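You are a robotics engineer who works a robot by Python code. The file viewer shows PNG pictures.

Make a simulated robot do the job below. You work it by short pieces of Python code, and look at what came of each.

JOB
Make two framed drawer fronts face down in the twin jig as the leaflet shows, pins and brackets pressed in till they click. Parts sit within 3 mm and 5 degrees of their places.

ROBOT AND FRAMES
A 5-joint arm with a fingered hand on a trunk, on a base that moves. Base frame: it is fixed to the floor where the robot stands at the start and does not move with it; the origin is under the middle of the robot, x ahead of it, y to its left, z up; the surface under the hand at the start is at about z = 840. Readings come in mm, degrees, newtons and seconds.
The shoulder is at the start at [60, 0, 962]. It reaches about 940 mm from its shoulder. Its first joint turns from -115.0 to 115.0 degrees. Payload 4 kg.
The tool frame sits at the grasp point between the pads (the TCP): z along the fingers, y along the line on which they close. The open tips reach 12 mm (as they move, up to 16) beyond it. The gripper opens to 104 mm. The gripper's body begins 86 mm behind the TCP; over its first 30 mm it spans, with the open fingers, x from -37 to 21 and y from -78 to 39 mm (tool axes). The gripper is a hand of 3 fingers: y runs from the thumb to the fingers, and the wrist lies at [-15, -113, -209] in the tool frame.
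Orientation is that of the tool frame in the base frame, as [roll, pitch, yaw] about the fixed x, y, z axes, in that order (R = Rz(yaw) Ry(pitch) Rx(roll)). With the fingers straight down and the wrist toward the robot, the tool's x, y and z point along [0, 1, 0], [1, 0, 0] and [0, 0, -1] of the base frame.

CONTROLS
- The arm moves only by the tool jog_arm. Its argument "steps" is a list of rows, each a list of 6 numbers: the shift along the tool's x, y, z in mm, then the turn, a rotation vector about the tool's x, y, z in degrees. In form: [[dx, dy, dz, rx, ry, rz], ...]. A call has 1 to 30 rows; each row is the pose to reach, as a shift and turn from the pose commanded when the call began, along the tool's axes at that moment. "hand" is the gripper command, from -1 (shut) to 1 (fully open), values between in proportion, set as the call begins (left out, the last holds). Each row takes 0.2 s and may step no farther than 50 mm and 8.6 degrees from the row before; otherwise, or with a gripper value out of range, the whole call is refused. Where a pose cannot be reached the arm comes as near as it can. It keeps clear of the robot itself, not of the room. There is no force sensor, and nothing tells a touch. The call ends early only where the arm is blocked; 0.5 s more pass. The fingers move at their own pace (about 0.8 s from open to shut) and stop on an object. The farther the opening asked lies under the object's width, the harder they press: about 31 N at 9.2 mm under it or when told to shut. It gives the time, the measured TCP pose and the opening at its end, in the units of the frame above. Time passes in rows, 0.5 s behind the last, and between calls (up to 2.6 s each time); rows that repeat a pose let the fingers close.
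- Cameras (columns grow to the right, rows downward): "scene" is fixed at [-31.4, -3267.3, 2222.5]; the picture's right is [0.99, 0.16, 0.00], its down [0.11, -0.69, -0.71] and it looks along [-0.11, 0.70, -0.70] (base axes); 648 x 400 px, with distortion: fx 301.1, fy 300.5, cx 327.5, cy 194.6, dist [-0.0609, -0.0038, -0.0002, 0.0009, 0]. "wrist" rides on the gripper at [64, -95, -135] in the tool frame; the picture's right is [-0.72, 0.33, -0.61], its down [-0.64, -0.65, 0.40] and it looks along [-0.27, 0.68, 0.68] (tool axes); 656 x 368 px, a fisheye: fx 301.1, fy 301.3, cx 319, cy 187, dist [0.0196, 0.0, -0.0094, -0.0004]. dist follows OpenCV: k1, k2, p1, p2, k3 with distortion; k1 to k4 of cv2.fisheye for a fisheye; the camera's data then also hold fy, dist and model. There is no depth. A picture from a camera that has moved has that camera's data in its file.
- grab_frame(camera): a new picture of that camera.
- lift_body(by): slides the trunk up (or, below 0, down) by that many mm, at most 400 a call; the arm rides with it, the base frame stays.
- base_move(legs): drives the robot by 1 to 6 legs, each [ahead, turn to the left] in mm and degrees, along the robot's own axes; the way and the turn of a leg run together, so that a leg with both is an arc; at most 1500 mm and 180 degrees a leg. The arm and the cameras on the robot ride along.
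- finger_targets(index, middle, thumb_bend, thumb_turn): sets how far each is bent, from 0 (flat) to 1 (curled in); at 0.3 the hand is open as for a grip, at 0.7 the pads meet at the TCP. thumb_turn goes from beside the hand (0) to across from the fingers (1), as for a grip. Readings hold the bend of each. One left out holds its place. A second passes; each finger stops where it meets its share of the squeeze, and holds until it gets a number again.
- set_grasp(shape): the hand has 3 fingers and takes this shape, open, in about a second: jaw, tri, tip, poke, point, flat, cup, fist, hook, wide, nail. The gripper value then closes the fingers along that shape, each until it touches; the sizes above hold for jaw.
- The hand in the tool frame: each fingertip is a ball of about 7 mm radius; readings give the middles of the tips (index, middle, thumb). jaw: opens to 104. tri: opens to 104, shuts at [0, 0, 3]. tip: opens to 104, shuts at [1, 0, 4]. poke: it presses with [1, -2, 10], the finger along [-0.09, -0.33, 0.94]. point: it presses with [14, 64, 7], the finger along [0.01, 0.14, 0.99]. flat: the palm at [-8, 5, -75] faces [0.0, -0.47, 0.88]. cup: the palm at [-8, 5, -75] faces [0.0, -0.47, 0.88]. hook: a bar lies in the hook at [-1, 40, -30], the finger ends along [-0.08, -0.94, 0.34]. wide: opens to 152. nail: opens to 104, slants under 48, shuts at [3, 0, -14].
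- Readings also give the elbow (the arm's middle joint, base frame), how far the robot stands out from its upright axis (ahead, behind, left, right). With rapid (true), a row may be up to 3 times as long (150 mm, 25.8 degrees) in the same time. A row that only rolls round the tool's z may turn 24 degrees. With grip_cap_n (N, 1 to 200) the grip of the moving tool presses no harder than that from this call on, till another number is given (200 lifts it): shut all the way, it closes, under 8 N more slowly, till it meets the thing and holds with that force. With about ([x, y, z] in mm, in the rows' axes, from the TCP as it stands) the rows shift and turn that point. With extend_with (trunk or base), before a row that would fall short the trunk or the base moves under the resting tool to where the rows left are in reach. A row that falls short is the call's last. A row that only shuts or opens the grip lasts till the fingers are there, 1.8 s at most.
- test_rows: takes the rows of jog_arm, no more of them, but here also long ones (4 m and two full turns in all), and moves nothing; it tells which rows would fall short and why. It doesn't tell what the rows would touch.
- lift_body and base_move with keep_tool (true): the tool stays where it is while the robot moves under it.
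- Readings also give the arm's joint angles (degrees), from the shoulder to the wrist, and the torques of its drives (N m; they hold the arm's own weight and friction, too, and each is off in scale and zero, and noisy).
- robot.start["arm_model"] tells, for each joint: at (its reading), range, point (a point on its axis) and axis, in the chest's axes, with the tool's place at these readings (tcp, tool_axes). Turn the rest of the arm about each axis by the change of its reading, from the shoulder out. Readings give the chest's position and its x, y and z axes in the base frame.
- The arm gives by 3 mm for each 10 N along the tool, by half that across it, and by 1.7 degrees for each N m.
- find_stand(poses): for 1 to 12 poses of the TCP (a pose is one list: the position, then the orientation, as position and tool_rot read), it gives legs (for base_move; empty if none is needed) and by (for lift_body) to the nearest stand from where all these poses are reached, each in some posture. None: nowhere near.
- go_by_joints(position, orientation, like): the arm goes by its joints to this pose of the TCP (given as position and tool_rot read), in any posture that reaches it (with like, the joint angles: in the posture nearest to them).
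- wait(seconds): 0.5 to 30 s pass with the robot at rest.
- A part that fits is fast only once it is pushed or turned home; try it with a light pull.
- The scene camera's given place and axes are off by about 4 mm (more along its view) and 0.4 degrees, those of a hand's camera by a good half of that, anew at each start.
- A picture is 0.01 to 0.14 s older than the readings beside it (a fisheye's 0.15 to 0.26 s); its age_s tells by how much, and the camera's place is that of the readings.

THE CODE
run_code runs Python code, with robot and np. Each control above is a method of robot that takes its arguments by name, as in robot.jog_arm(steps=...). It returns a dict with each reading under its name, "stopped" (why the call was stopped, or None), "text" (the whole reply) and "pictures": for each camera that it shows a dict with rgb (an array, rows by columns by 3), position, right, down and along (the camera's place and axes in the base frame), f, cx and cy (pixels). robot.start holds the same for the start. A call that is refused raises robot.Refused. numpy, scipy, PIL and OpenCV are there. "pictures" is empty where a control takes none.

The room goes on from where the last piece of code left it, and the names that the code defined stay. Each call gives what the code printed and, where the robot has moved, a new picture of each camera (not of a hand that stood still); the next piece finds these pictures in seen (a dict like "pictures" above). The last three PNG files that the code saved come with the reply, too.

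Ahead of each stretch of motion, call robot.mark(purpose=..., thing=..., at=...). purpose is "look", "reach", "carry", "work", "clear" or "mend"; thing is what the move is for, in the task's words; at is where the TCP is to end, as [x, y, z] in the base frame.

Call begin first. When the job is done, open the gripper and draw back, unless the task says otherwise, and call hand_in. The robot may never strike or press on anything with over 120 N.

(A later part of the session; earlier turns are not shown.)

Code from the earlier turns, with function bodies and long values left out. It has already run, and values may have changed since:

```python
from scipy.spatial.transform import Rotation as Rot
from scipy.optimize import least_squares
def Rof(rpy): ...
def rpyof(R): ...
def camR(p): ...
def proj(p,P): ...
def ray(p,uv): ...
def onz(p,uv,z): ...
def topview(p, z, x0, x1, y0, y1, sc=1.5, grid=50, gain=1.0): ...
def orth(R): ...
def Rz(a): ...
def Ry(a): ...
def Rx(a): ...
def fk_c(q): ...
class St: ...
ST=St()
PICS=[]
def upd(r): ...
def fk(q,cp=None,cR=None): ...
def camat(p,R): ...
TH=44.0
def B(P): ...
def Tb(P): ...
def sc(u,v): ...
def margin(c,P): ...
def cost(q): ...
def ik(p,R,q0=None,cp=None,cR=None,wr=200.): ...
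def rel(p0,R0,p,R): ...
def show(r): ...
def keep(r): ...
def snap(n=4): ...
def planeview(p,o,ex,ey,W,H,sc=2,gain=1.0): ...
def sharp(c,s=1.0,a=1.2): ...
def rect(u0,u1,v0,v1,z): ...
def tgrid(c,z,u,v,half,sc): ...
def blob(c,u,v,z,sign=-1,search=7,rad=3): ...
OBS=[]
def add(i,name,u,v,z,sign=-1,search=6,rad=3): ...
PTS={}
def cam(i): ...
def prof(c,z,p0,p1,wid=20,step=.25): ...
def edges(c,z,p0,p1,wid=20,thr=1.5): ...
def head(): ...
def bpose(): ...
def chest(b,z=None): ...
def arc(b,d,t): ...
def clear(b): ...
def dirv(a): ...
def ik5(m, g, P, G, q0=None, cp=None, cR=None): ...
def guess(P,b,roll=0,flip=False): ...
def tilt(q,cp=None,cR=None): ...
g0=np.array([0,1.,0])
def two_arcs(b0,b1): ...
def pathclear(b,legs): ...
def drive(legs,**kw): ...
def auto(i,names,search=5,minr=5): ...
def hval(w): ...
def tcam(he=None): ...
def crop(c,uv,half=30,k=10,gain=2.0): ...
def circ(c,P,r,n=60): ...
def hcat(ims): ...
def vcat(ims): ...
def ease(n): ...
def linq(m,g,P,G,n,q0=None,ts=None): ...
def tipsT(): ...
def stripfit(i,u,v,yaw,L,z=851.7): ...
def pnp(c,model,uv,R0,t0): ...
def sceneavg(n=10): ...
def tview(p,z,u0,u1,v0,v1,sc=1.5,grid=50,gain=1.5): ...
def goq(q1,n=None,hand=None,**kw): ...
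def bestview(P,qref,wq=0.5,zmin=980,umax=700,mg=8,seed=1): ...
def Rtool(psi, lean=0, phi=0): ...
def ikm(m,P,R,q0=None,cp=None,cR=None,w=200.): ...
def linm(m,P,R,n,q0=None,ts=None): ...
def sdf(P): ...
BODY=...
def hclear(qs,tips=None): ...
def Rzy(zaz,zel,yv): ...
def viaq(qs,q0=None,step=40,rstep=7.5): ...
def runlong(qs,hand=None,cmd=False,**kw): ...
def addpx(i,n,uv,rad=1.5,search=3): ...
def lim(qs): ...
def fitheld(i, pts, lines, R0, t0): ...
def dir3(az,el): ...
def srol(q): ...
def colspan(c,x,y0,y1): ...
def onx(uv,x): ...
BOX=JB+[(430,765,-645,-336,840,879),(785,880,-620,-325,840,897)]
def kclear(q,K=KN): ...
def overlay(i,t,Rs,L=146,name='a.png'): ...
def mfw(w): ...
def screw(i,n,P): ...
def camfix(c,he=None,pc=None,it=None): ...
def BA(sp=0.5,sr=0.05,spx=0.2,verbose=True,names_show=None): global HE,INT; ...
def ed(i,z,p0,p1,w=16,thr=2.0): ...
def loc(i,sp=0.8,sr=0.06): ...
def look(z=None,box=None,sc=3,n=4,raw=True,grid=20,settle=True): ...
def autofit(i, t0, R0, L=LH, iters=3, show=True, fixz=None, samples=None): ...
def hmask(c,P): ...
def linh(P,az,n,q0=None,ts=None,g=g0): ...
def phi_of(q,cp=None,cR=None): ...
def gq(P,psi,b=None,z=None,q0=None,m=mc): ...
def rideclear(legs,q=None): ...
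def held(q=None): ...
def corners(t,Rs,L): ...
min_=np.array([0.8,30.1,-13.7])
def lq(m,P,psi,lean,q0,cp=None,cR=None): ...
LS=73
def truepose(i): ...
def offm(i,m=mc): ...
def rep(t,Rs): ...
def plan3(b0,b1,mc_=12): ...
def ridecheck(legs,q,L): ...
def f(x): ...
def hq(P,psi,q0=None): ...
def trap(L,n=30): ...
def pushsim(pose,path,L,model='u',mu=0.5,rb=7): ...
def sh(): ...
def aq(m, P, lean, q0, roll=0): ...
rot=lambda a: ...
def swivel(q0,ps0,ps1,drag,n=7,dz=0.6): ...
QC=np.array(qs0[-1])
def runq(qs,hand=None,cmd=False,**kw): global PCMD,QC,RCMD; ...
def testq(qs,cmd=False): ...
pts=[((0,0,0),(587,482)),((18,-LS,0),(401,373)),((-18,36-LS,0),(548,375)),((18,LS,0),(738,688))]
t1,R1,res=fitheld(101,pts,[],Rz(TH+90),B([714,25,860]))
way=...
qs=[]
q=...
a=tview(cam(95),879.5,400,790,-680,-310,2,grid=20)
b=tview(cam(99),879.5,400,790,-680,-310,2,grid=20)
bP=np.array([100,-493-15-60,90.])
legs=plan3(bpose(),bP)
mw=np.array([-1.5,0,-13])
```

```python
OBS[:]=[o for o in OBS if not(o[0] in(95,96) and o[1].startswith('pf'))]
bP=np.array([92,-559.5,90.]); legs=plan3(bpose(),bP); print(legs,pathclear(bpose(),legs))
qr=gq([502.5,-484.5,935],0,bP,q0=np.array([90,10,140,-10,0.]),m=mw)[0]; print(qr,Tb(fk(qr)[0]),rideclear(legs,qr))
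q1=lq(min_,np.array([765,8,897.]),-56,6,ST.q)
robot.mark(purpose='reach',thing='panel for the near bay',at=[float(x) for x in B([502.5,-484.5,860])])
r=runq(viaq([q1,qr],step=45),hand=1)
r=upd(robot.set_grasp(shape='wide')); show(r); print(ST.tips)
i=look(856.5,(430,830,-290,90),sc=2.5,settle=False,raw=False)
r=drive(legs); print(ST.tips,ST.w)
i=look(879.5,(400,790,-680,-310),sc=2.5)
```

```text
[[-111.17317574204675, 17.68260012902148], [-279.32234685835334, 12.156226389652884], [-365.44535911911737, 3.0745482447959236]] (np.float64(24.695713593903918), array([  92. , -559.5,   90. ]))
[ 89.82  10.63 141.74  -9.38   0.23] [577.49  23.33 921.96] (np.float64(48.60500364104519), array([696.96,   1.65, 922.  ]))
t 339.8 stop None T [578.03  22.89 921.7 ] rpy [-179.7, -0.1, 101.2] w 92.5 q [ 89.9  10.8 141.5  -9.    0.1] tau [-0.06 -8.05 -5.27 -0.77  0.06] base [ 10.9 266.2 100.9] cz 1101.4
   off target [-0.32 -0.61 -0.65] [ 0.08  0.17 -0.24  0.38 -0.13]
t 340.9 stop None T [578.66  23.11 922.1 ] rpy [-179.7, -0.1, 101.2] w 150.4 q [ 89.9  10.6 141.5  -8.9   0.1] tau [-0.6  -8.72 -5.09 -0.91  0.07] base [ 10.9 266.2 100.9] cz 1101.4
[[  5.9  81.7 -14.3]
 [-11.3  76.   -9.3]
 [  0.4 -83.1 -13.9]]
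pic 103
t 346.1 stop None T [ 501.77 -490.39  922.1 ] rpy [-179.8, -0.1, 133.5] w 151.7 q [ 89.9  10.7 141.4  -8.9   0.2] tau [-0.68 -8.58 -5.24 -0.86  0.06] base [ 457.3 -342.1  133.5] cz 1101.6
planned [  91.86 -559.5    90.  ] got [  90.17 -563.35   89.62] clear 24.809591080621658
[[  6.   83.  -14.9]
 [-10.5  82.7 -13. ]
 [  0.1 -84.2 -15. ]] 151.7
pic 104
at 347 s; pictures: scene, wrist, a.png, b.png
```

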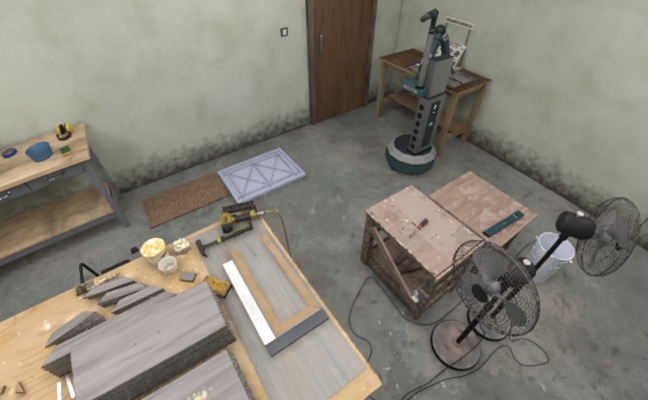

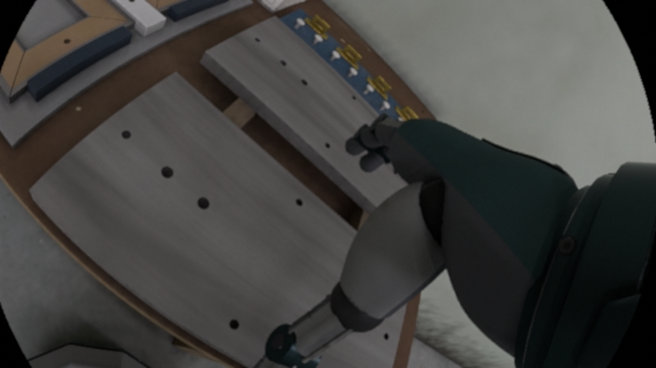

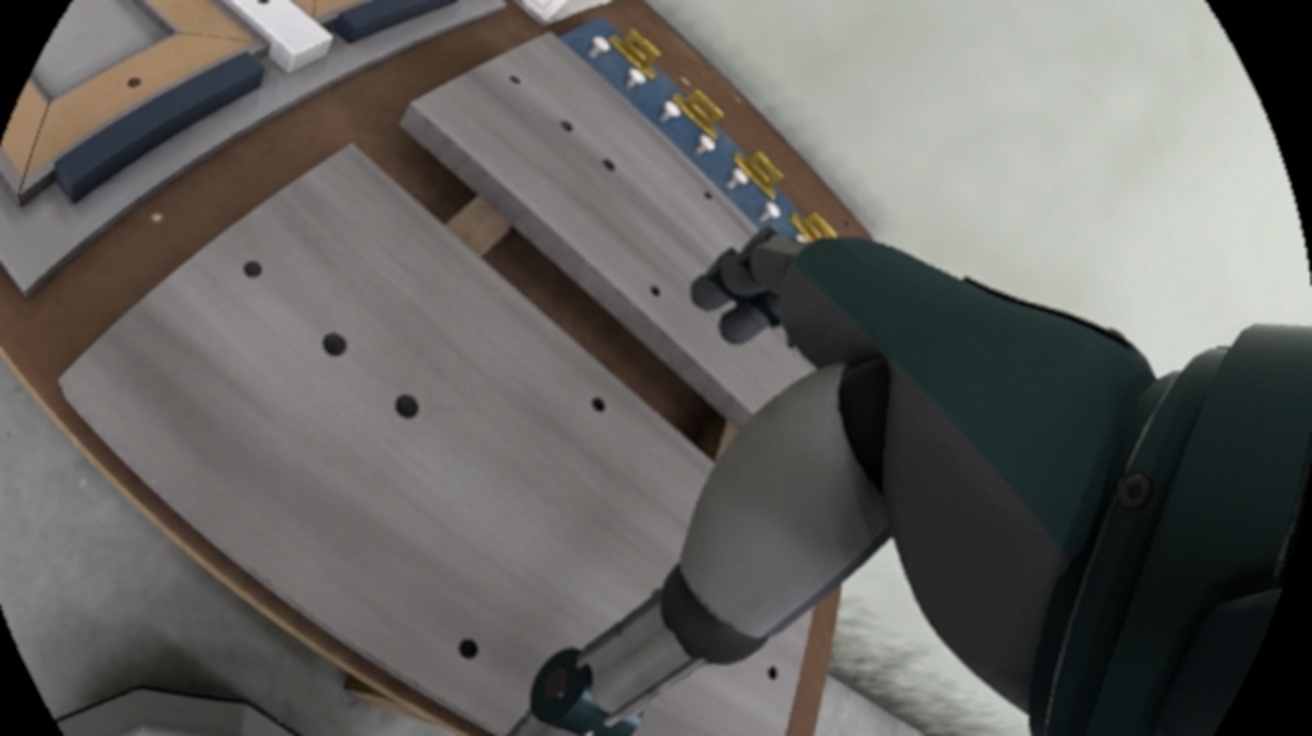

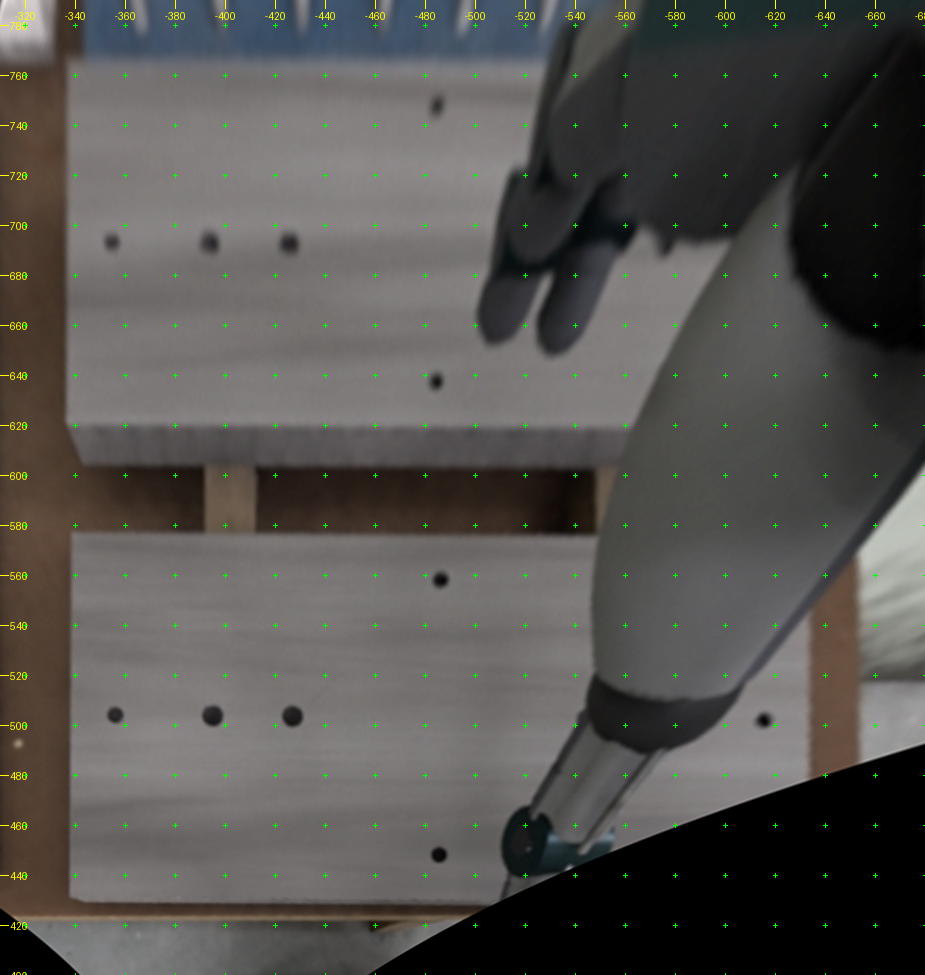

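```python
PH=dict(L=(0,130),R=(0,-130),F=(55,0),N=(-55,0),b1=(0,91),b2=(0,59),b3=(0,-59),b4=(0,-91))
def holepx(c,P,rad=3.3,search=2.5):
    uv=proj(c,P); 
    if not(4<uv[0]<651 and 4<uv[1]<363): return None
    return uv
def panelfit(i,t0,R0,names=None,fixz=None,show=True,minr=12):
    c=cam(i); t,Rs=t0.copy(),R0.copy()
    for it in range(2):
        obs=[]
        for n,(a,b) in PH.items():
            if names and n not in names: continue
            m=np.array([a,b,0.]); P=t+Rs@m; T=Tb(P); uv=proj(c,P)
            if not(5<uv[0]<650 and 5<uv[1]<362): continue
            bl=blob(c,T[0],T[1],T[2],-1,6 if it==0 else 3,4 if n[0]=='b' else 3)
            if bl is None or bl[2]<minr: continue
            obs.append((n,m,bl[0]))
        def f(x):
            R=Rot.from_rotvec(x[3:]).as_matrix()@Rs; tt=t+x[:3]
            r=list(np.concatenate([(proj(c,tt+R@m)-uv)/.15 for n,m,uv in obs]))+list((tt-t0)/5)+list(Rot.from_matrix(R@R0.T).as_rotvec()/np.radians(2))
            if fixz is not None: r+=[(tt[2]-fixz)/.1,R[2,0]/.001,R[2,1]/.001]
            return np.array(r)
        r=least_squares(f,np.zeros(6),loss='soft_l1',x_scale=[1,1,1,.01,.01,.01]); t=t+r.x[:3]; Rs=Rot.from_rotvec(r.x[3:]).as_matrix()@Rs
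    o=Tb(Rs[:,0]); print('panel',Tb(t),'yaw %.2f far-up %.2f left-up %.2f'%(np.degrees(np.arctan2(o[1],o[0])),np.degrees(np.arcsin(Rs[2,0])),np.degrees(np.arcsin(Rs[2,1]))),[n for n,_,_ in obs],(r.fun[:2*len(obs)]*.15).round(1))
    return t,Rs
def pcorners(t,Rs): return Tb(t+np.array([[73,148,-15],[-73,148,-15],[-73,-148,-15],[73,-148,-15]])@Rs.T)
t,Rs=panelfit(104,B([503,-485.8,879]),Rz(TH-0.4),['L','R','F','N','b1','b2'])
tf,Rf=panelfit(104,B([692,-484.5,879]),Rz(TH-0.3),['L','F','N','b1','b2'])
p,R=truepose(104); mw=np.array([-1,-0.6,-14.3]); print(Tb(p+R@mw),Tb(fk(ST.q)[0]+fk(ST.q)[1]@mw),Tb(R[:,1]))
```

```text
panel [ 502.97 -486.14  879.22] yaw -0.36 far-up 0.03 left-up 0.09 ['L', 'R', 'F', 'N', 'b1', 'b2'] [-0.1  0.1  0.  -0.2 -0.   0.2 -0.1  0.1  0.1 -0.1  0.1 -0. ]
panel [ 693.02 -484.92  879.04] yaw -0.08 far-up 0.17 left-up 0.13 ['L', 'F', 'N', 'b1', 'b2'] [ 0.   0.1 -0.   0.  -0.   0.  -0.2 -0.1  0.1 -0. ]
[ 500.14 -490.3   937.62] [ 501.55 -490.11  936.91] [ 1.   -0.01 -0.  ]
at 347 s; pictures: none, as the robot has not moved
```

```python
def relmove(i,m,Ptrue,psi,lean=0,q0=None):
    # joint goal that brings tool point m to a place given in the frame of picture i
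    p,R=truepose(i); p0,R0=fk(PICS[i]['q']); d=Tb(p+R@m-p0-R0@m); y=Tb(R[:,1]); y0=Tb(R0[:,1])
    dpsi=np.degrees(np.arctan2(y[1],y[0])-np.arctan2(y0[1],y0[0])); dl=np.degrees(np.arcsin(-y[2])-np.arcsin(-y0[2]))
    return lq(m,np.array(Ptrue,float)-d,psi-dpsi,lean-dl,ST.q if q0 is None else q0)
T=Tb(t)
qb=relmove(104,mw,T+[0,0,13],-0.36)
r=runq([ST.q+(qb-ST.q)*k for k in ease(4)])
i=look(879.2,(400,640,-660,-320),sc=3)
t,Rs=panelfit(i,t,Rs,['L','R','F','N','b1','b2'])
p,R=truepose(i); print(Tb(p+R@mw),Tb(fk(ST.q)[0]+fk(ST.q)[1]@mw),Tb(R[:,1]),ST.tips,Tb(p+ST.tips@R.T))
```

```text
t 347.9 stop None T [ 504.53 -486.1   876.3 ] rpy [-179.9, -0.5, 133.6] w 151.7 q [ 89.3  19.7 141.2 -17.8   0.8] tau [ -0.99 -10.08  -4.48  -0.94   0.09] base [ 457.2 -342.   133.6] cz 1101.6
   off target [-0.53  0.37 -0.83] [-0.06  0.14 -0.04  0.05  0.02]
pic 105
panel [ 503.95 -486.79  879.21] yaw -0.37 far-up 0.02 left-up 0.09 ['L', 'R', 'F', 'b1', 'b2'] [-0.  -0.  -0.  -0.   0.   0.1  0.   0.1 -0.  -0.1]
[ 504.61 -486.5   891.77] [ 504.06 -485.53  890.59] [ 1.   -0.01 -0.  ] [[  6.   83.  -14.9]
 [-10.5  82.7 -13. ]
 [  0.1 -84.2 -15. ]] [[ 588.26 -480.09  892.34]
 [ 587.84 -496.57  890.29]
 [ 421.02 -484.83  892.57]]
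at 348 s; pictures: scene, wrist, a.png, b.png
```

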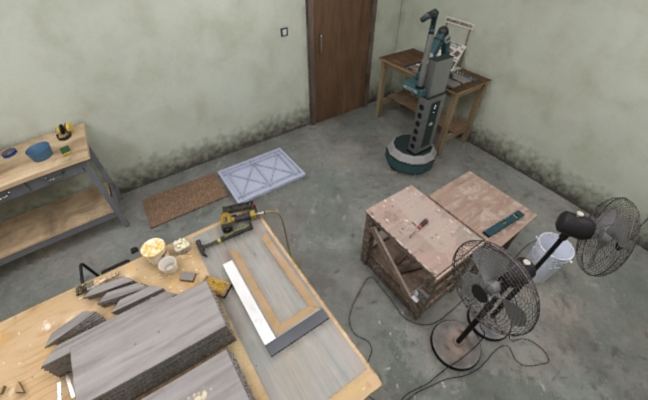

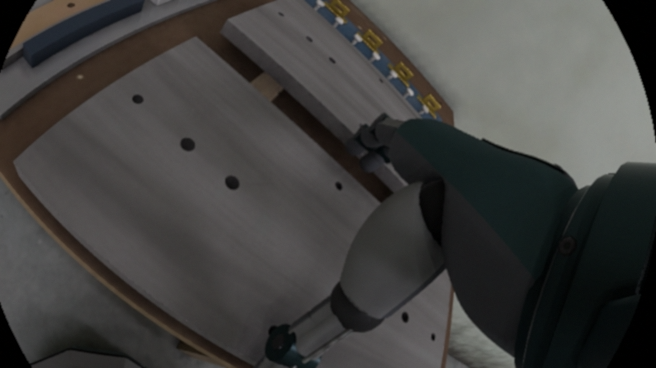

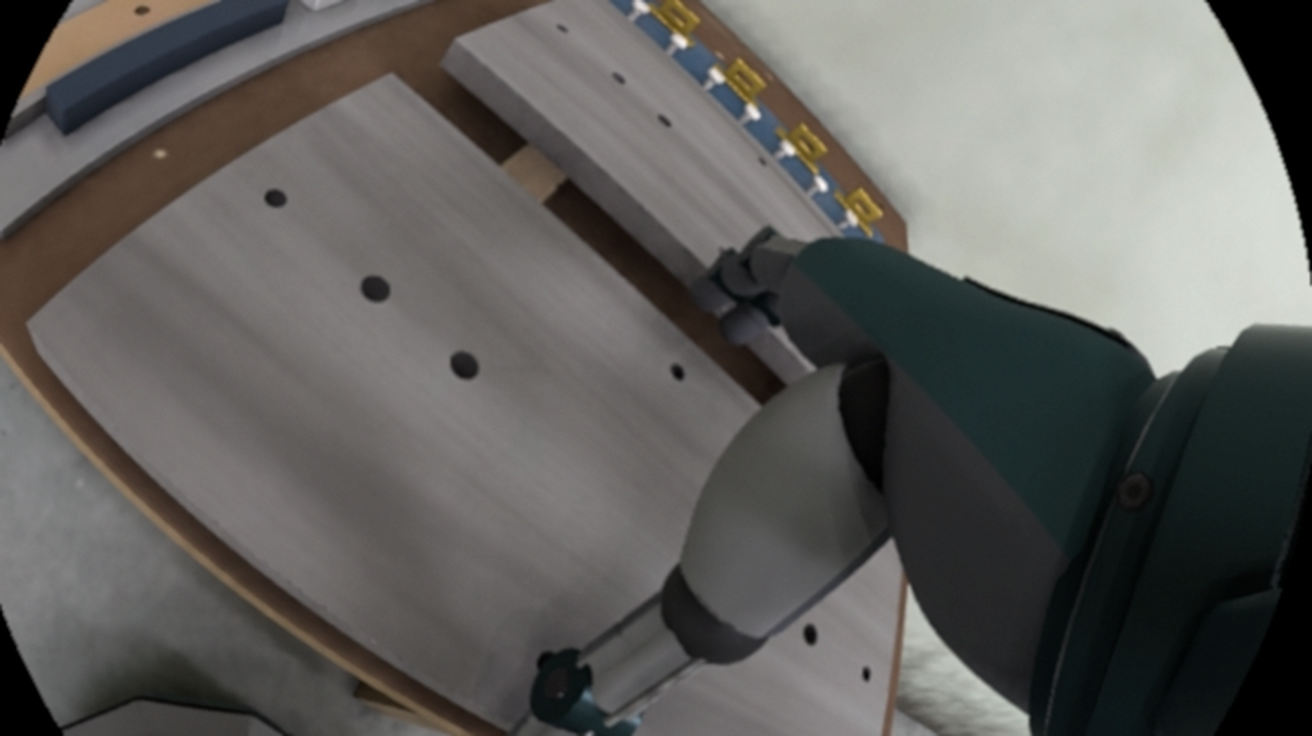

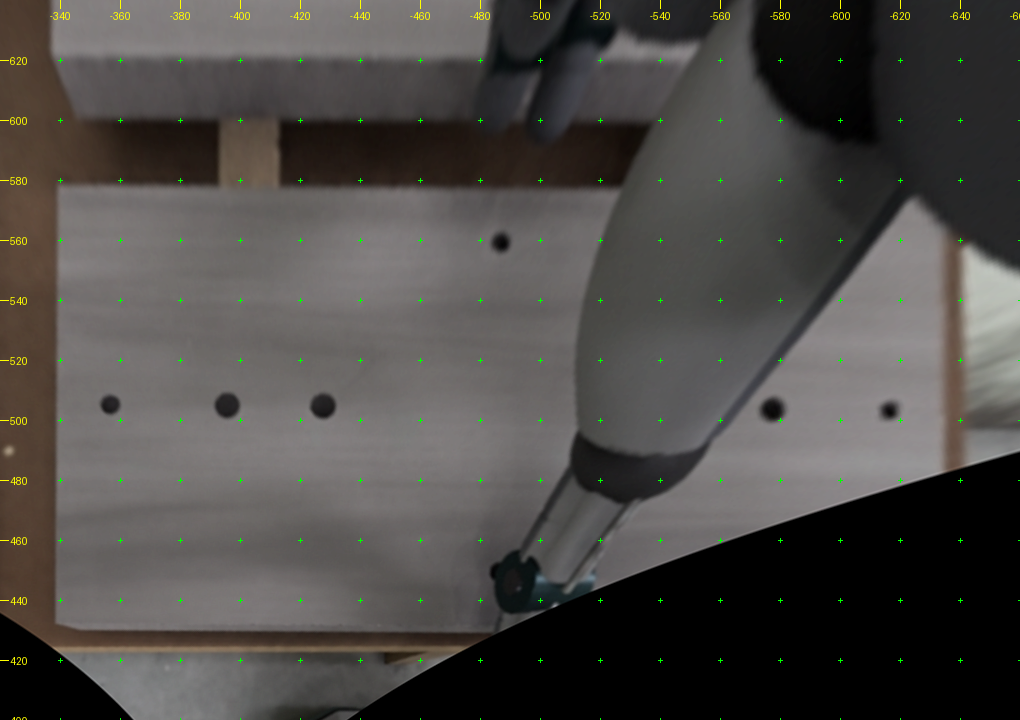

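```python
T=Tb(t)
qg=relmove(105,mw,T+[-0.2,0,-5.7],-0.37)
robot.mark(purpose='reach',thing='panel for the near bay',at=[float(x) for x in fk(qg)[0]])
r=runq([ST.q+(qg-ST.q)*k for k in ease(3)])
r=runq([QC.copy()],hand=-1,cmd=True,grip_cap_n=22); print(ST.tips)
i=look(879.2,(400,640,-660,-320),sc=3,settle=False,raw=False)
t,Rs=panelfit(i,t,Rs,['L','R','F','b1','b2','b4'])
p,R=truepose(i); print(R.T@(t-p),Tb(p+ST.tips@R.T))
```

```text
t 349.4 stop None T [ 502.75 -485.78  859.5 ] rpy [-179.5, -0.5, 133.6] w 151.7 q [ 89.3  22.8 140.9 -20.3   0.8] tau [-1.06 -9.6  -4.09 -0.89  0.07] base [ 457.2 -342.   133.6] cz 1100.6
   off target [-0.07 -0.48  1.29] [-0.03 -0.44 -0.21  1.02  0.08]
t 350.1 stop None T [ 503.48 -486.76  860.7 ] rpy [-179.5, -0.4, 133.6] w 147.5 q [ 89.5  22.8 140.7 -20.    0.7] tau [ 0.04 -8.   -1.99 -0.36 -0.08] base [ 457.2 -342.   133.6] cz 1100.5
   off target [ 1.1  -1.05  2.22] [ 0.17 -0.44 -0.41  1.32 -0.02]
[[  7.1  79.3 -12.1]
 [-11.1  79.5  -8.9]
 [  0.9 -84.5 -15.3]]
pic 106
panel [ 501.89 -487.46  879.04] yaw -0.42 far-up -0.16 left-up -0.10 ['L', 'R', 'F', 'b1', 'b2', 'b4'] [ 0.  -0.1  0.  -0.1 -0.1 -0.1  0.1  0.2 -0.  -0.   0.   0.1]
[ -0.05  -0.59 -17.86] [[ 581.78 -480.87  872.6 ]
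 [ 581.81 -499.05  869.27]
 [ 417.97 -485.85  877.26]]
at 350 s; pictures: scene, wrist, b.png
```

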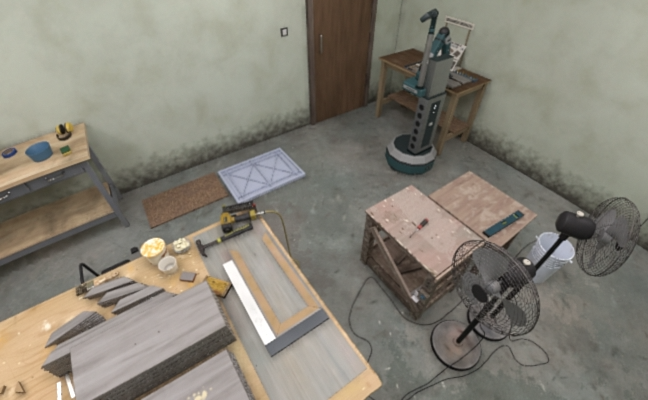

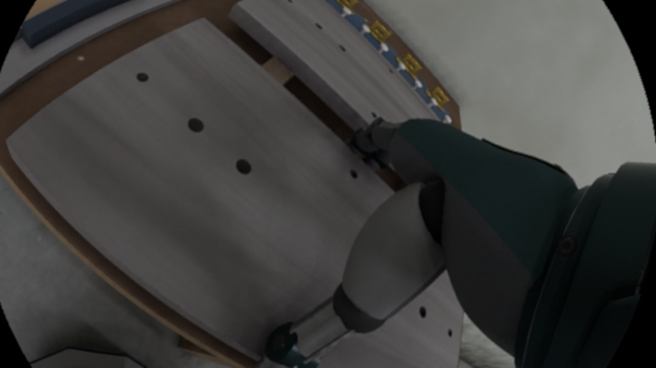

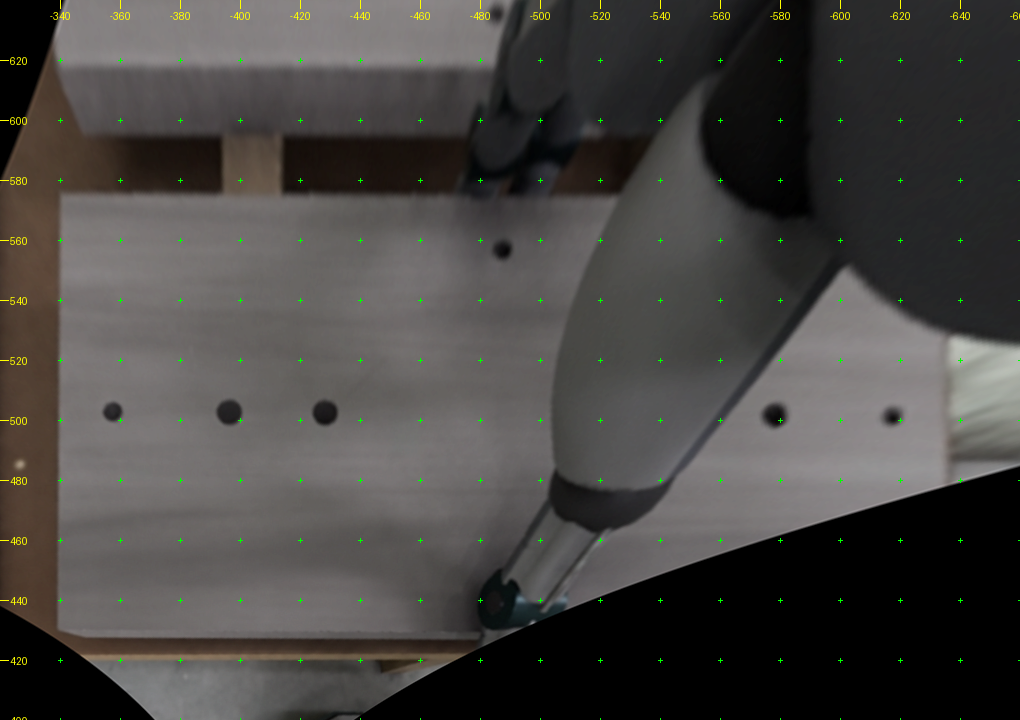

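```python
tc=tcam()
def onx(uv2,x):
    r=ray(tc,np.array(uv2,float)/2-.25)[0]; return tc['position']+r*(x-tc['position'][0])/r[0]
a=crop(cam(105),(290,325),45,7,2.0)[0]; b=crop(cam(106),(290,325),45,7,2.0)[0]; hcat([a,b]).save('a.png')
a=crop(cam(104),(375,145),35,9,2.0)[0]; b=crop(cam(106),(375,145),35,9,2.0)[0]; hcat([a,b]).save('b.png')
print(onx((555,682),9),onx((690,612),9),onx((570,625),9))
print(proj(tc,np.array([[0.1,-84.2,-15],[6,83,-14.9],[-10.5,82.7,-13]])))
print(ST.r['bend'])
```

```text
[  9.   -66.09 -28.4 ] [  9.   -53.78 -62.39] [  9.   -52.18 -24.02]
[[261.38 385.81]
 [354.72 147.26]
 [367.85 163.52]]
[0.17, 0.19, 0.0, 1.0]
at 350 s; pictures: a.png, b.png
```

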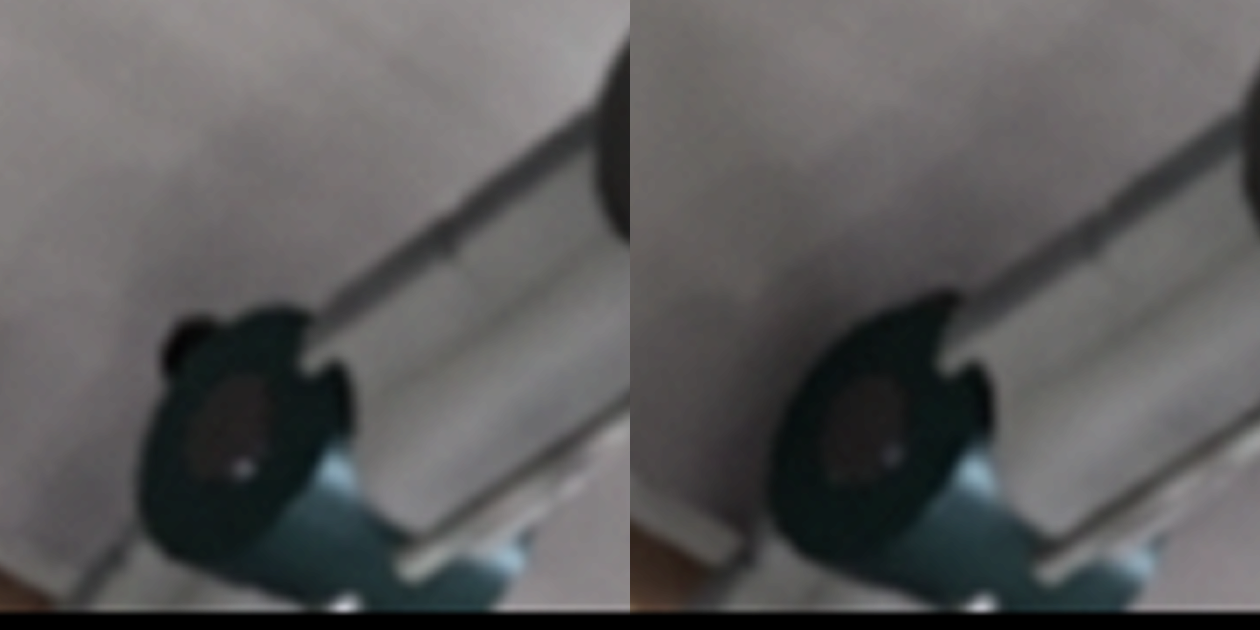

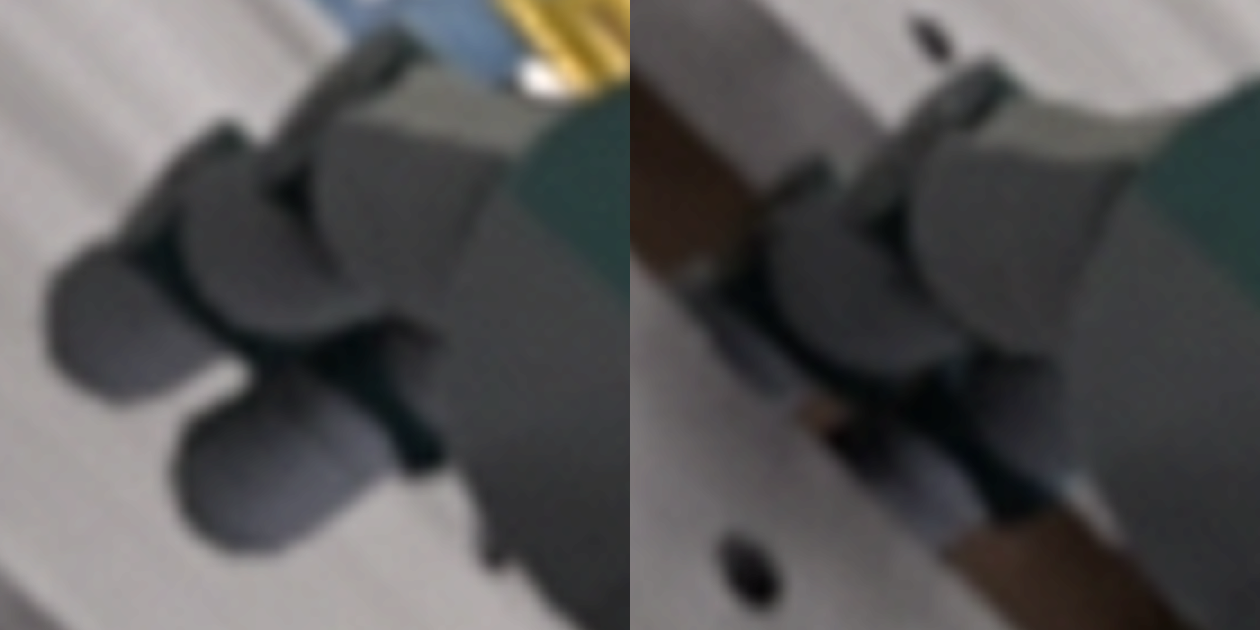

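```python
p,R=fk(QC); P0=Tb(p+R@mw)
qs=[gq(P0+[d,0,0.5],-0.3,q0=QC,m=mw)[0] for d in (4,12,20,23.5)]
robot.mark(purpose='carry',thing='panel for the near bay',at=[float(x) for x in fk(qs[-1])[0]])
r=runq(qs,cmd=True,grip_cap_n=10); print(ST.tips)
i=look(879.2,(420,660,-660,-320),sc=3,settle=False)
t,Rs=panelfit(i,t+B([23,0,0]),Rs,['L','R','F','b1','b2','b4'])
p,R=truepose(i); print(R.T@(t-p),Tb(p+ST.tips@R.T))
```

```text
t 351.2 stop None T [ 524.05 -486.19  860.4 ] rpy [-179.1, -0.4, 133.5] w 147.9 q [ 89.5  24.5 136.7 -17.3   0.7] tau [-0.41 -8.87 -5.18 -1.36  0.01] base [ 457.2 -342.   133.6] cz 1100.5
   off target [-2.61 -1.5   2.12] [ 0.14 -0.56 -0.15  1.61 -0.1 ]
[[  5.7  77.8 -10.9]
 [-11.4  77.4  -8.7]
 [ -0.1 -84.1 -15.4]]
pic 107
panel [ 522.06 -486.64  879.42] yaw -0.26 far-up 0.02 left-up 0.15 ['L', 'R', 'F', 'b1', 'b2', 'b4'] [-0.1  0.  -0.   0.1 -0.1 -0.2  0.3  0.1  0.  -0.1  0.   0. ]
[ -0.68  -2.87 -17.35] [[ 602.7  -480.95  871.99]
 [ 602.11 -498.02  869.63]
 [ 440.82 -485.29  878.54]]
at 351 s; pictures: scene, wrist, a.png, b.png
```

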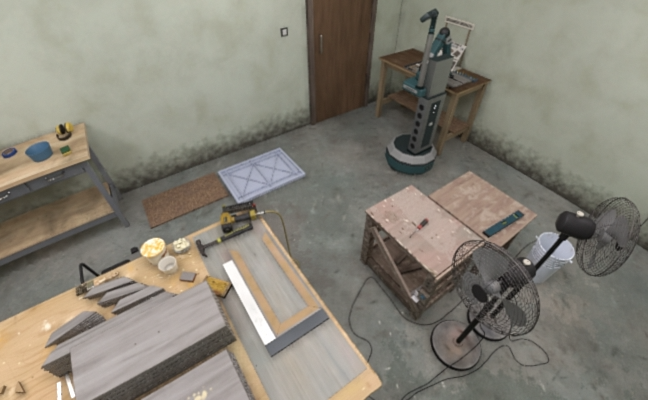

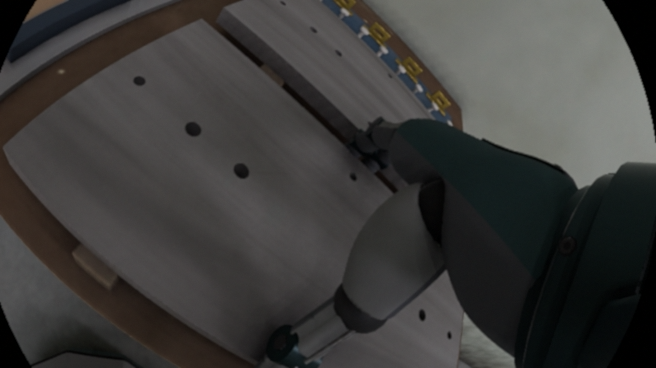

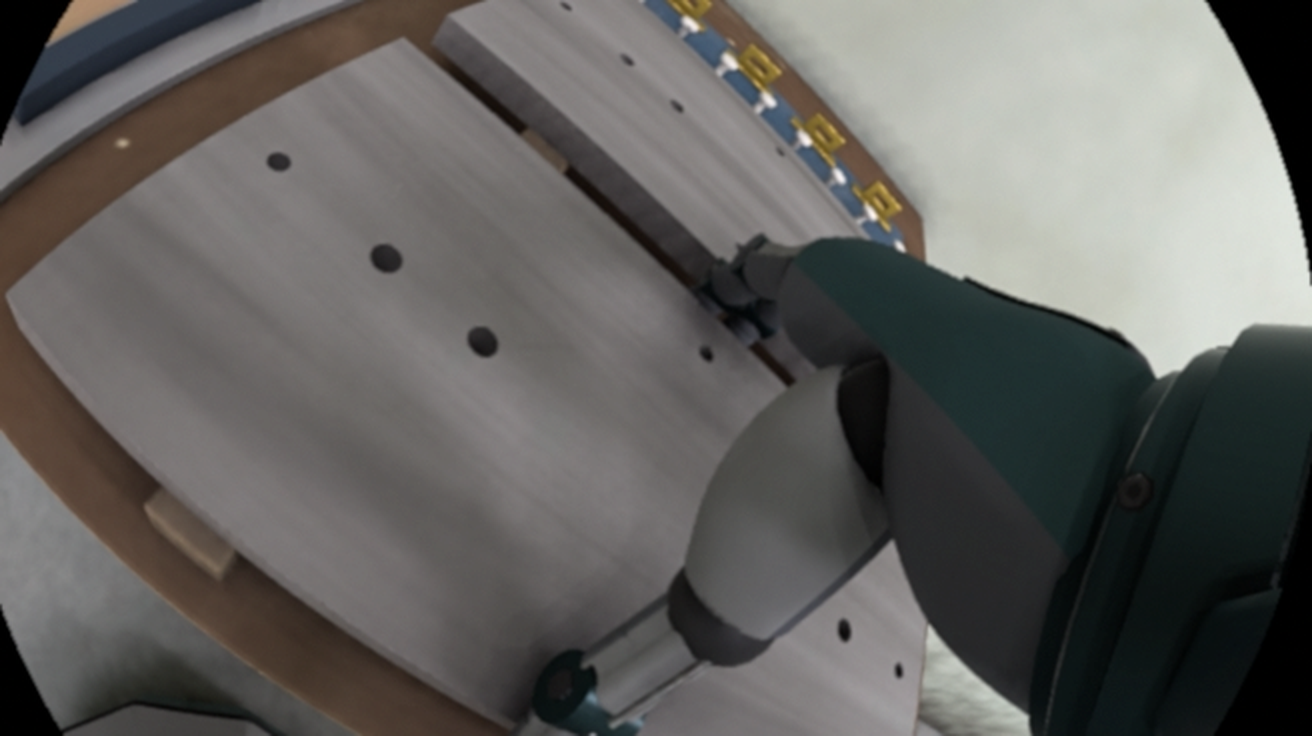

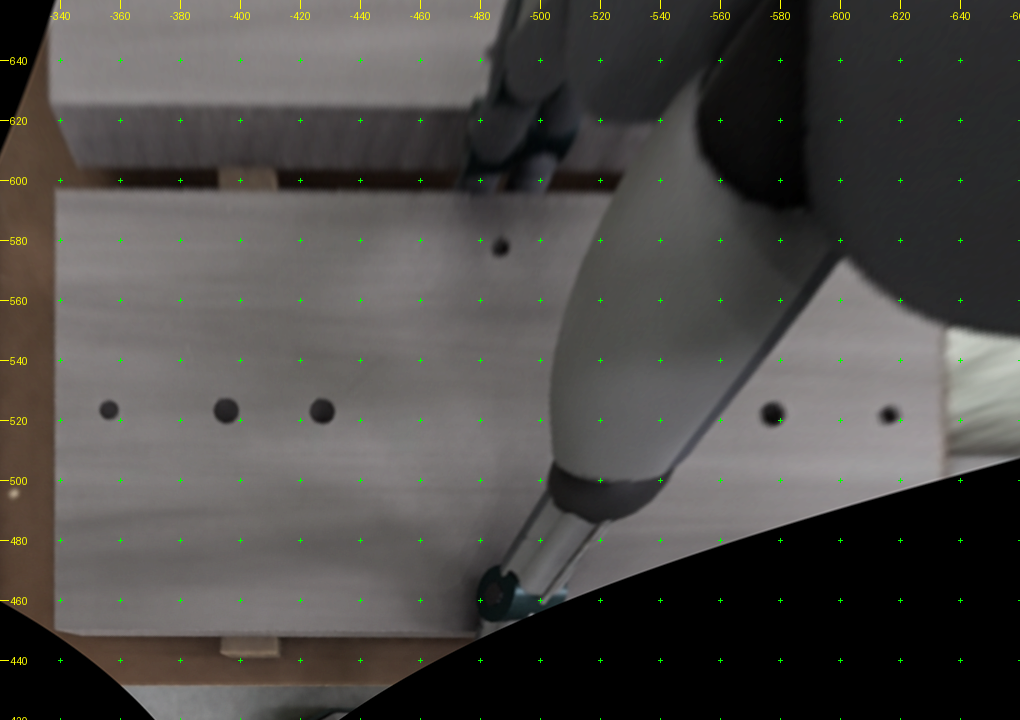

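```python
p,R=fk(QC); P0=Tb(p+R@mw); print(P0)
qs=[gq(P0+d,-0.3,q0=QC,m=mw)[0] for d in([-2,0,2],[-3,0,6],[-3,0,20],[-3,-6,38],[-3,-25,48])]
robot.mark(purpose='reach',thing='panel for the near bay',at=[float(x) for x in B([521,-646,875])])
r=runq(qs,hand=1,cmd=True,grip_cap_n=200)
r=upd(robot.set_grasp(shape='tip')); show(r); print(ST.tips)
mp=np.array([1.5,-0.5,2.6])
qs=viaq([gq([521,-620,905],0,q0=ST.q,m=mp)[0],gq([521,-649,893],0,q0=ST.q,m=mp)[0],gq([521,-651,874],0,q0=ST.q,m=mp)[0]],step=35)
print([(Tb(fk(q)[0]).round().tolist(),round(phi_of(q))) for q in qs])
r=runq(qs); print(ST.tips,tipsT())
i=look(879.2,(420,800,-680,-400),sc=3)
t,Rs=panelfit(i,t,Rs,['R','F','N','b2','b3','b4'])
p,R=truepose(i); print(Tb(p+ST.tips@R.T))
```

```text
[ 526.02 -486.77  872.16]
t 352.8 stop None T [ 522.08 -511.4   907.2 ] rpy [179.9, 1.8, 133.6] w 151.5 q [ 92.5  15.9 137.9 -10.9  -3. ] tau [ -0.23 -10.09  -4.85  -0.84   0.02] base [ 457.2 -342.   133.6] cz 1100.5
   off target [-0.68 -0.29 -0.41] [ 0.08 -0.16  0.33 -0.27  0.05]
t 353.7 stop None T [ 521.45 -511.62  907.3 ] rpy [179.9, 1.9, 133.6] w 103.8 q [ 92.6  15.9 137.9 -10.9  -3.1] tau [-0.69 -9.71 -5.16 -0.83  0.07] base [ 457.2 -342.   133.6] cz 1100.5
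[[  0.1  59.    2.2]
 [ -9.   -2.1 -42.9]
 [  1.1 -60.5   0. ]]
[([523.0, -528.0, 906.0], 3), ([523.0, -560.0, 907.0], 6), ([523.0, -593.0, 908.0], 9), ([521.0, -625.0, 908.0], 12), ([522.0, -651.0, 893.0], 15), ([522.0, -652.0, 877.0], 15)]
t 355.4 stop None T [ 522.41 -651.56  877.8 ] rpy [-179.8, 15.0, 134.2] w 103.8 q [108.6  23.2 134.5 -17.2 -24. ] tau [ -0.2  -11.57  -4.17  -0.92   0.04] base [ 457.2 -342.   133.6] cz 1100.5
   off target [ 1.46 -0.6   0.78] [ 0.   -0.   -0.28  0.3  -0.05]
[[  0.3  58.1   2.2]
 [ -9.1  -3.7 -46.7]
 [ -0.1 -60.8   2. ]] [[ 581.06 -652.62  875.45]
 [ 519.28 -649.1   925.15]
 [ 462.16 -653.04  875.81]]
pic 108
panel [ 522.13 -487.37  877.52] yaw -0.64 far-up 0.45 left-up -0.36 ['R', 'N', 'b3', 'b4'] [-0.   0.  -0.  -0.  -0.   0.1  0.1 -0.1]
[[ 579.87 -652.83  876.3 ]
 [ 518.04 -649.11  925.93]
 [ 460.97 -652.88  876.52]]
at 356 s; pictures: scene, wrist, a.png, b.png
```

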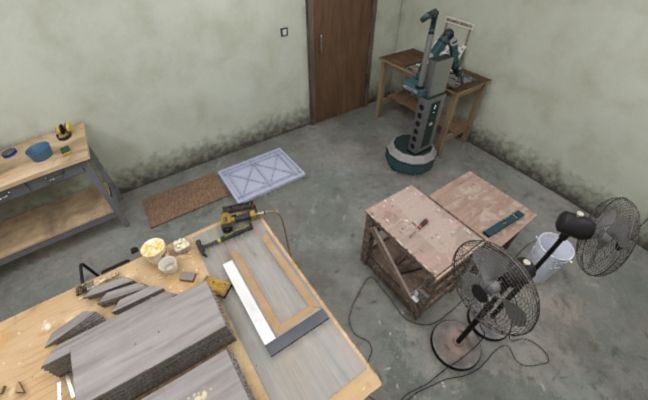

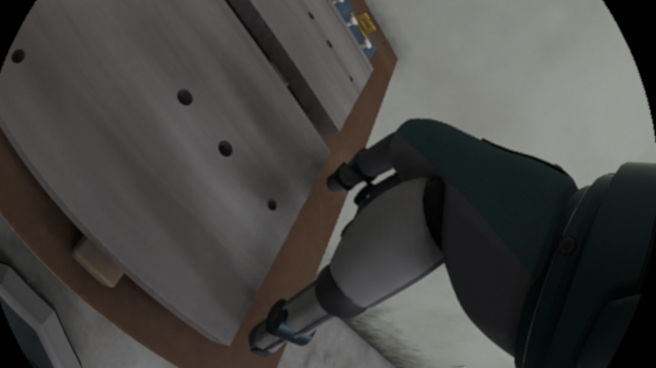

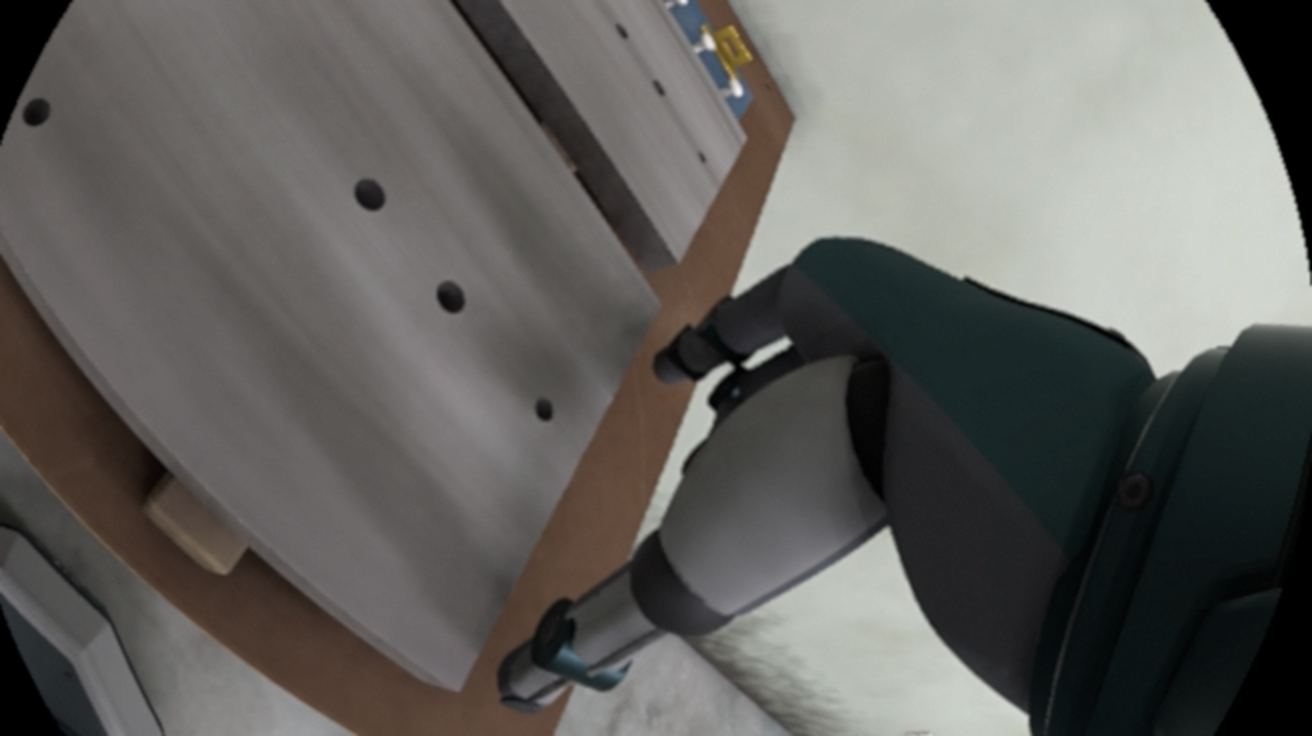

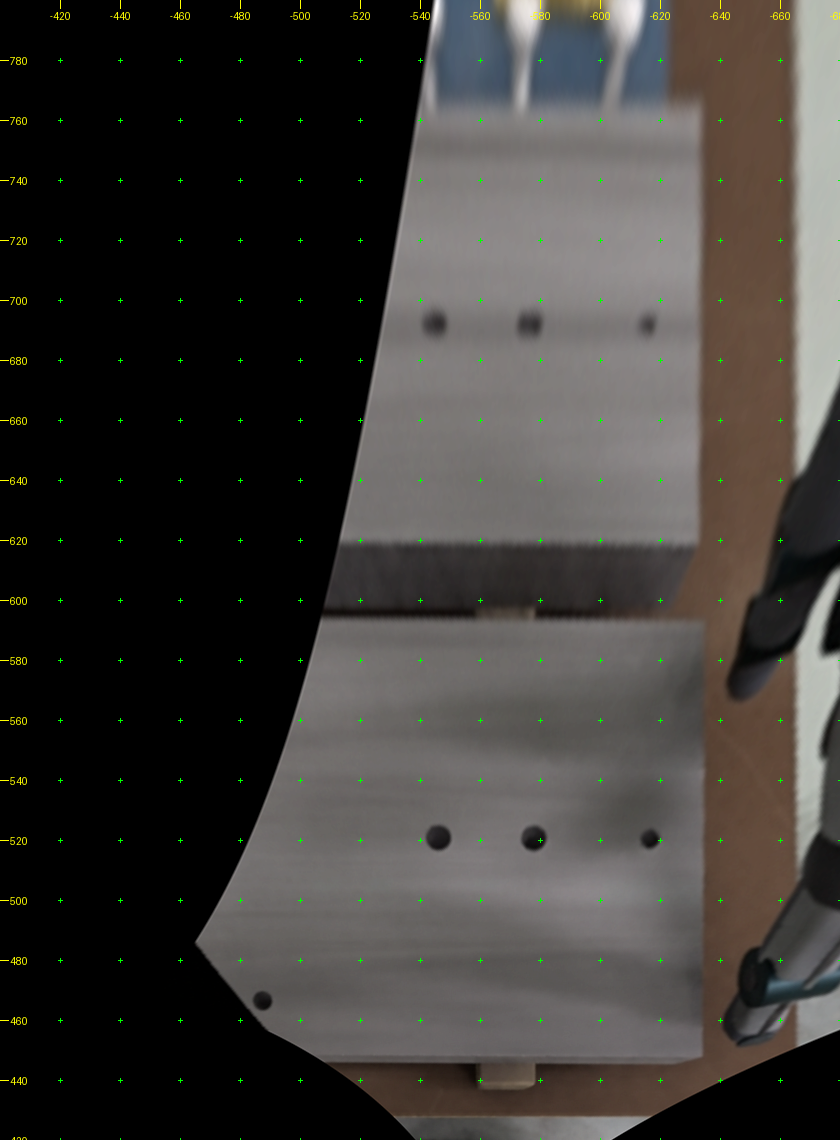

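```python
print(ST.q,ST.p,ST.w,mp,g0,ST.tips,ST.tau)
print(BOX); print(BODY)
i=look(879,(400,800,-700,-250),2.5,settle=False); print(i,tipsT())
sc=robot.grab_frame(camera='scene')
print(sc.keys())
```

```text
[108.6  23.3 134.6 -17.3 -24. ] [ 828.5 -105.9  877.7] 103.8 [ 1.5 -0.5  2.6] [0. 1. 0.] [[  0.3  58.1   2.2]
 [ -9.1  -3.7 -46.7]
 [ -0.1 -60.8   2. ]] [ -0.55 -11.48  -4.6   -0.85   0.06]
[(429, 1050, -725, 485, 780, 840.8), (447, 820, -284, 76, 840, 845.6), (447, 820, 45, 76, 840, 860.5), (612, 642, -267, 45, 840, 860.5), (787, 818, -267, 45, 840, 860.5), (484, 597, -267, -251, 840, 860.5), (660, 773, -267, -251, 840, 860.5), (450, 466, -226, -166, 840, 860.5), (450, 466, -45, 17, 840, 860.5), (430, 765, -645, -336, 840, 879), (785, 880, -620, -325, 840, 897)]
[[  64.  -95. -135.   28.]
 [  -8.  -20. -105.   35.]
 [  -8.   20.  -85.   28.]
 [  -8.  -55. -110.   32.]
 [ -15.  -75. -160.   42.]
 [ -15. -113. -209.   45.]
 [   0.  -40.  -60.   20.]
 [  -2.   42.  -50.   20.]]
pic 109
109 [[ 580.12 -652.27  874.31]
 [ 518.42 -648.76  924.11]
 [ 461.22 -652.68  874.86]]
dict_keys(['stopped', 'text', 'taken', 'pictures'])
at 356 s; pictures: a.png, b.png
```

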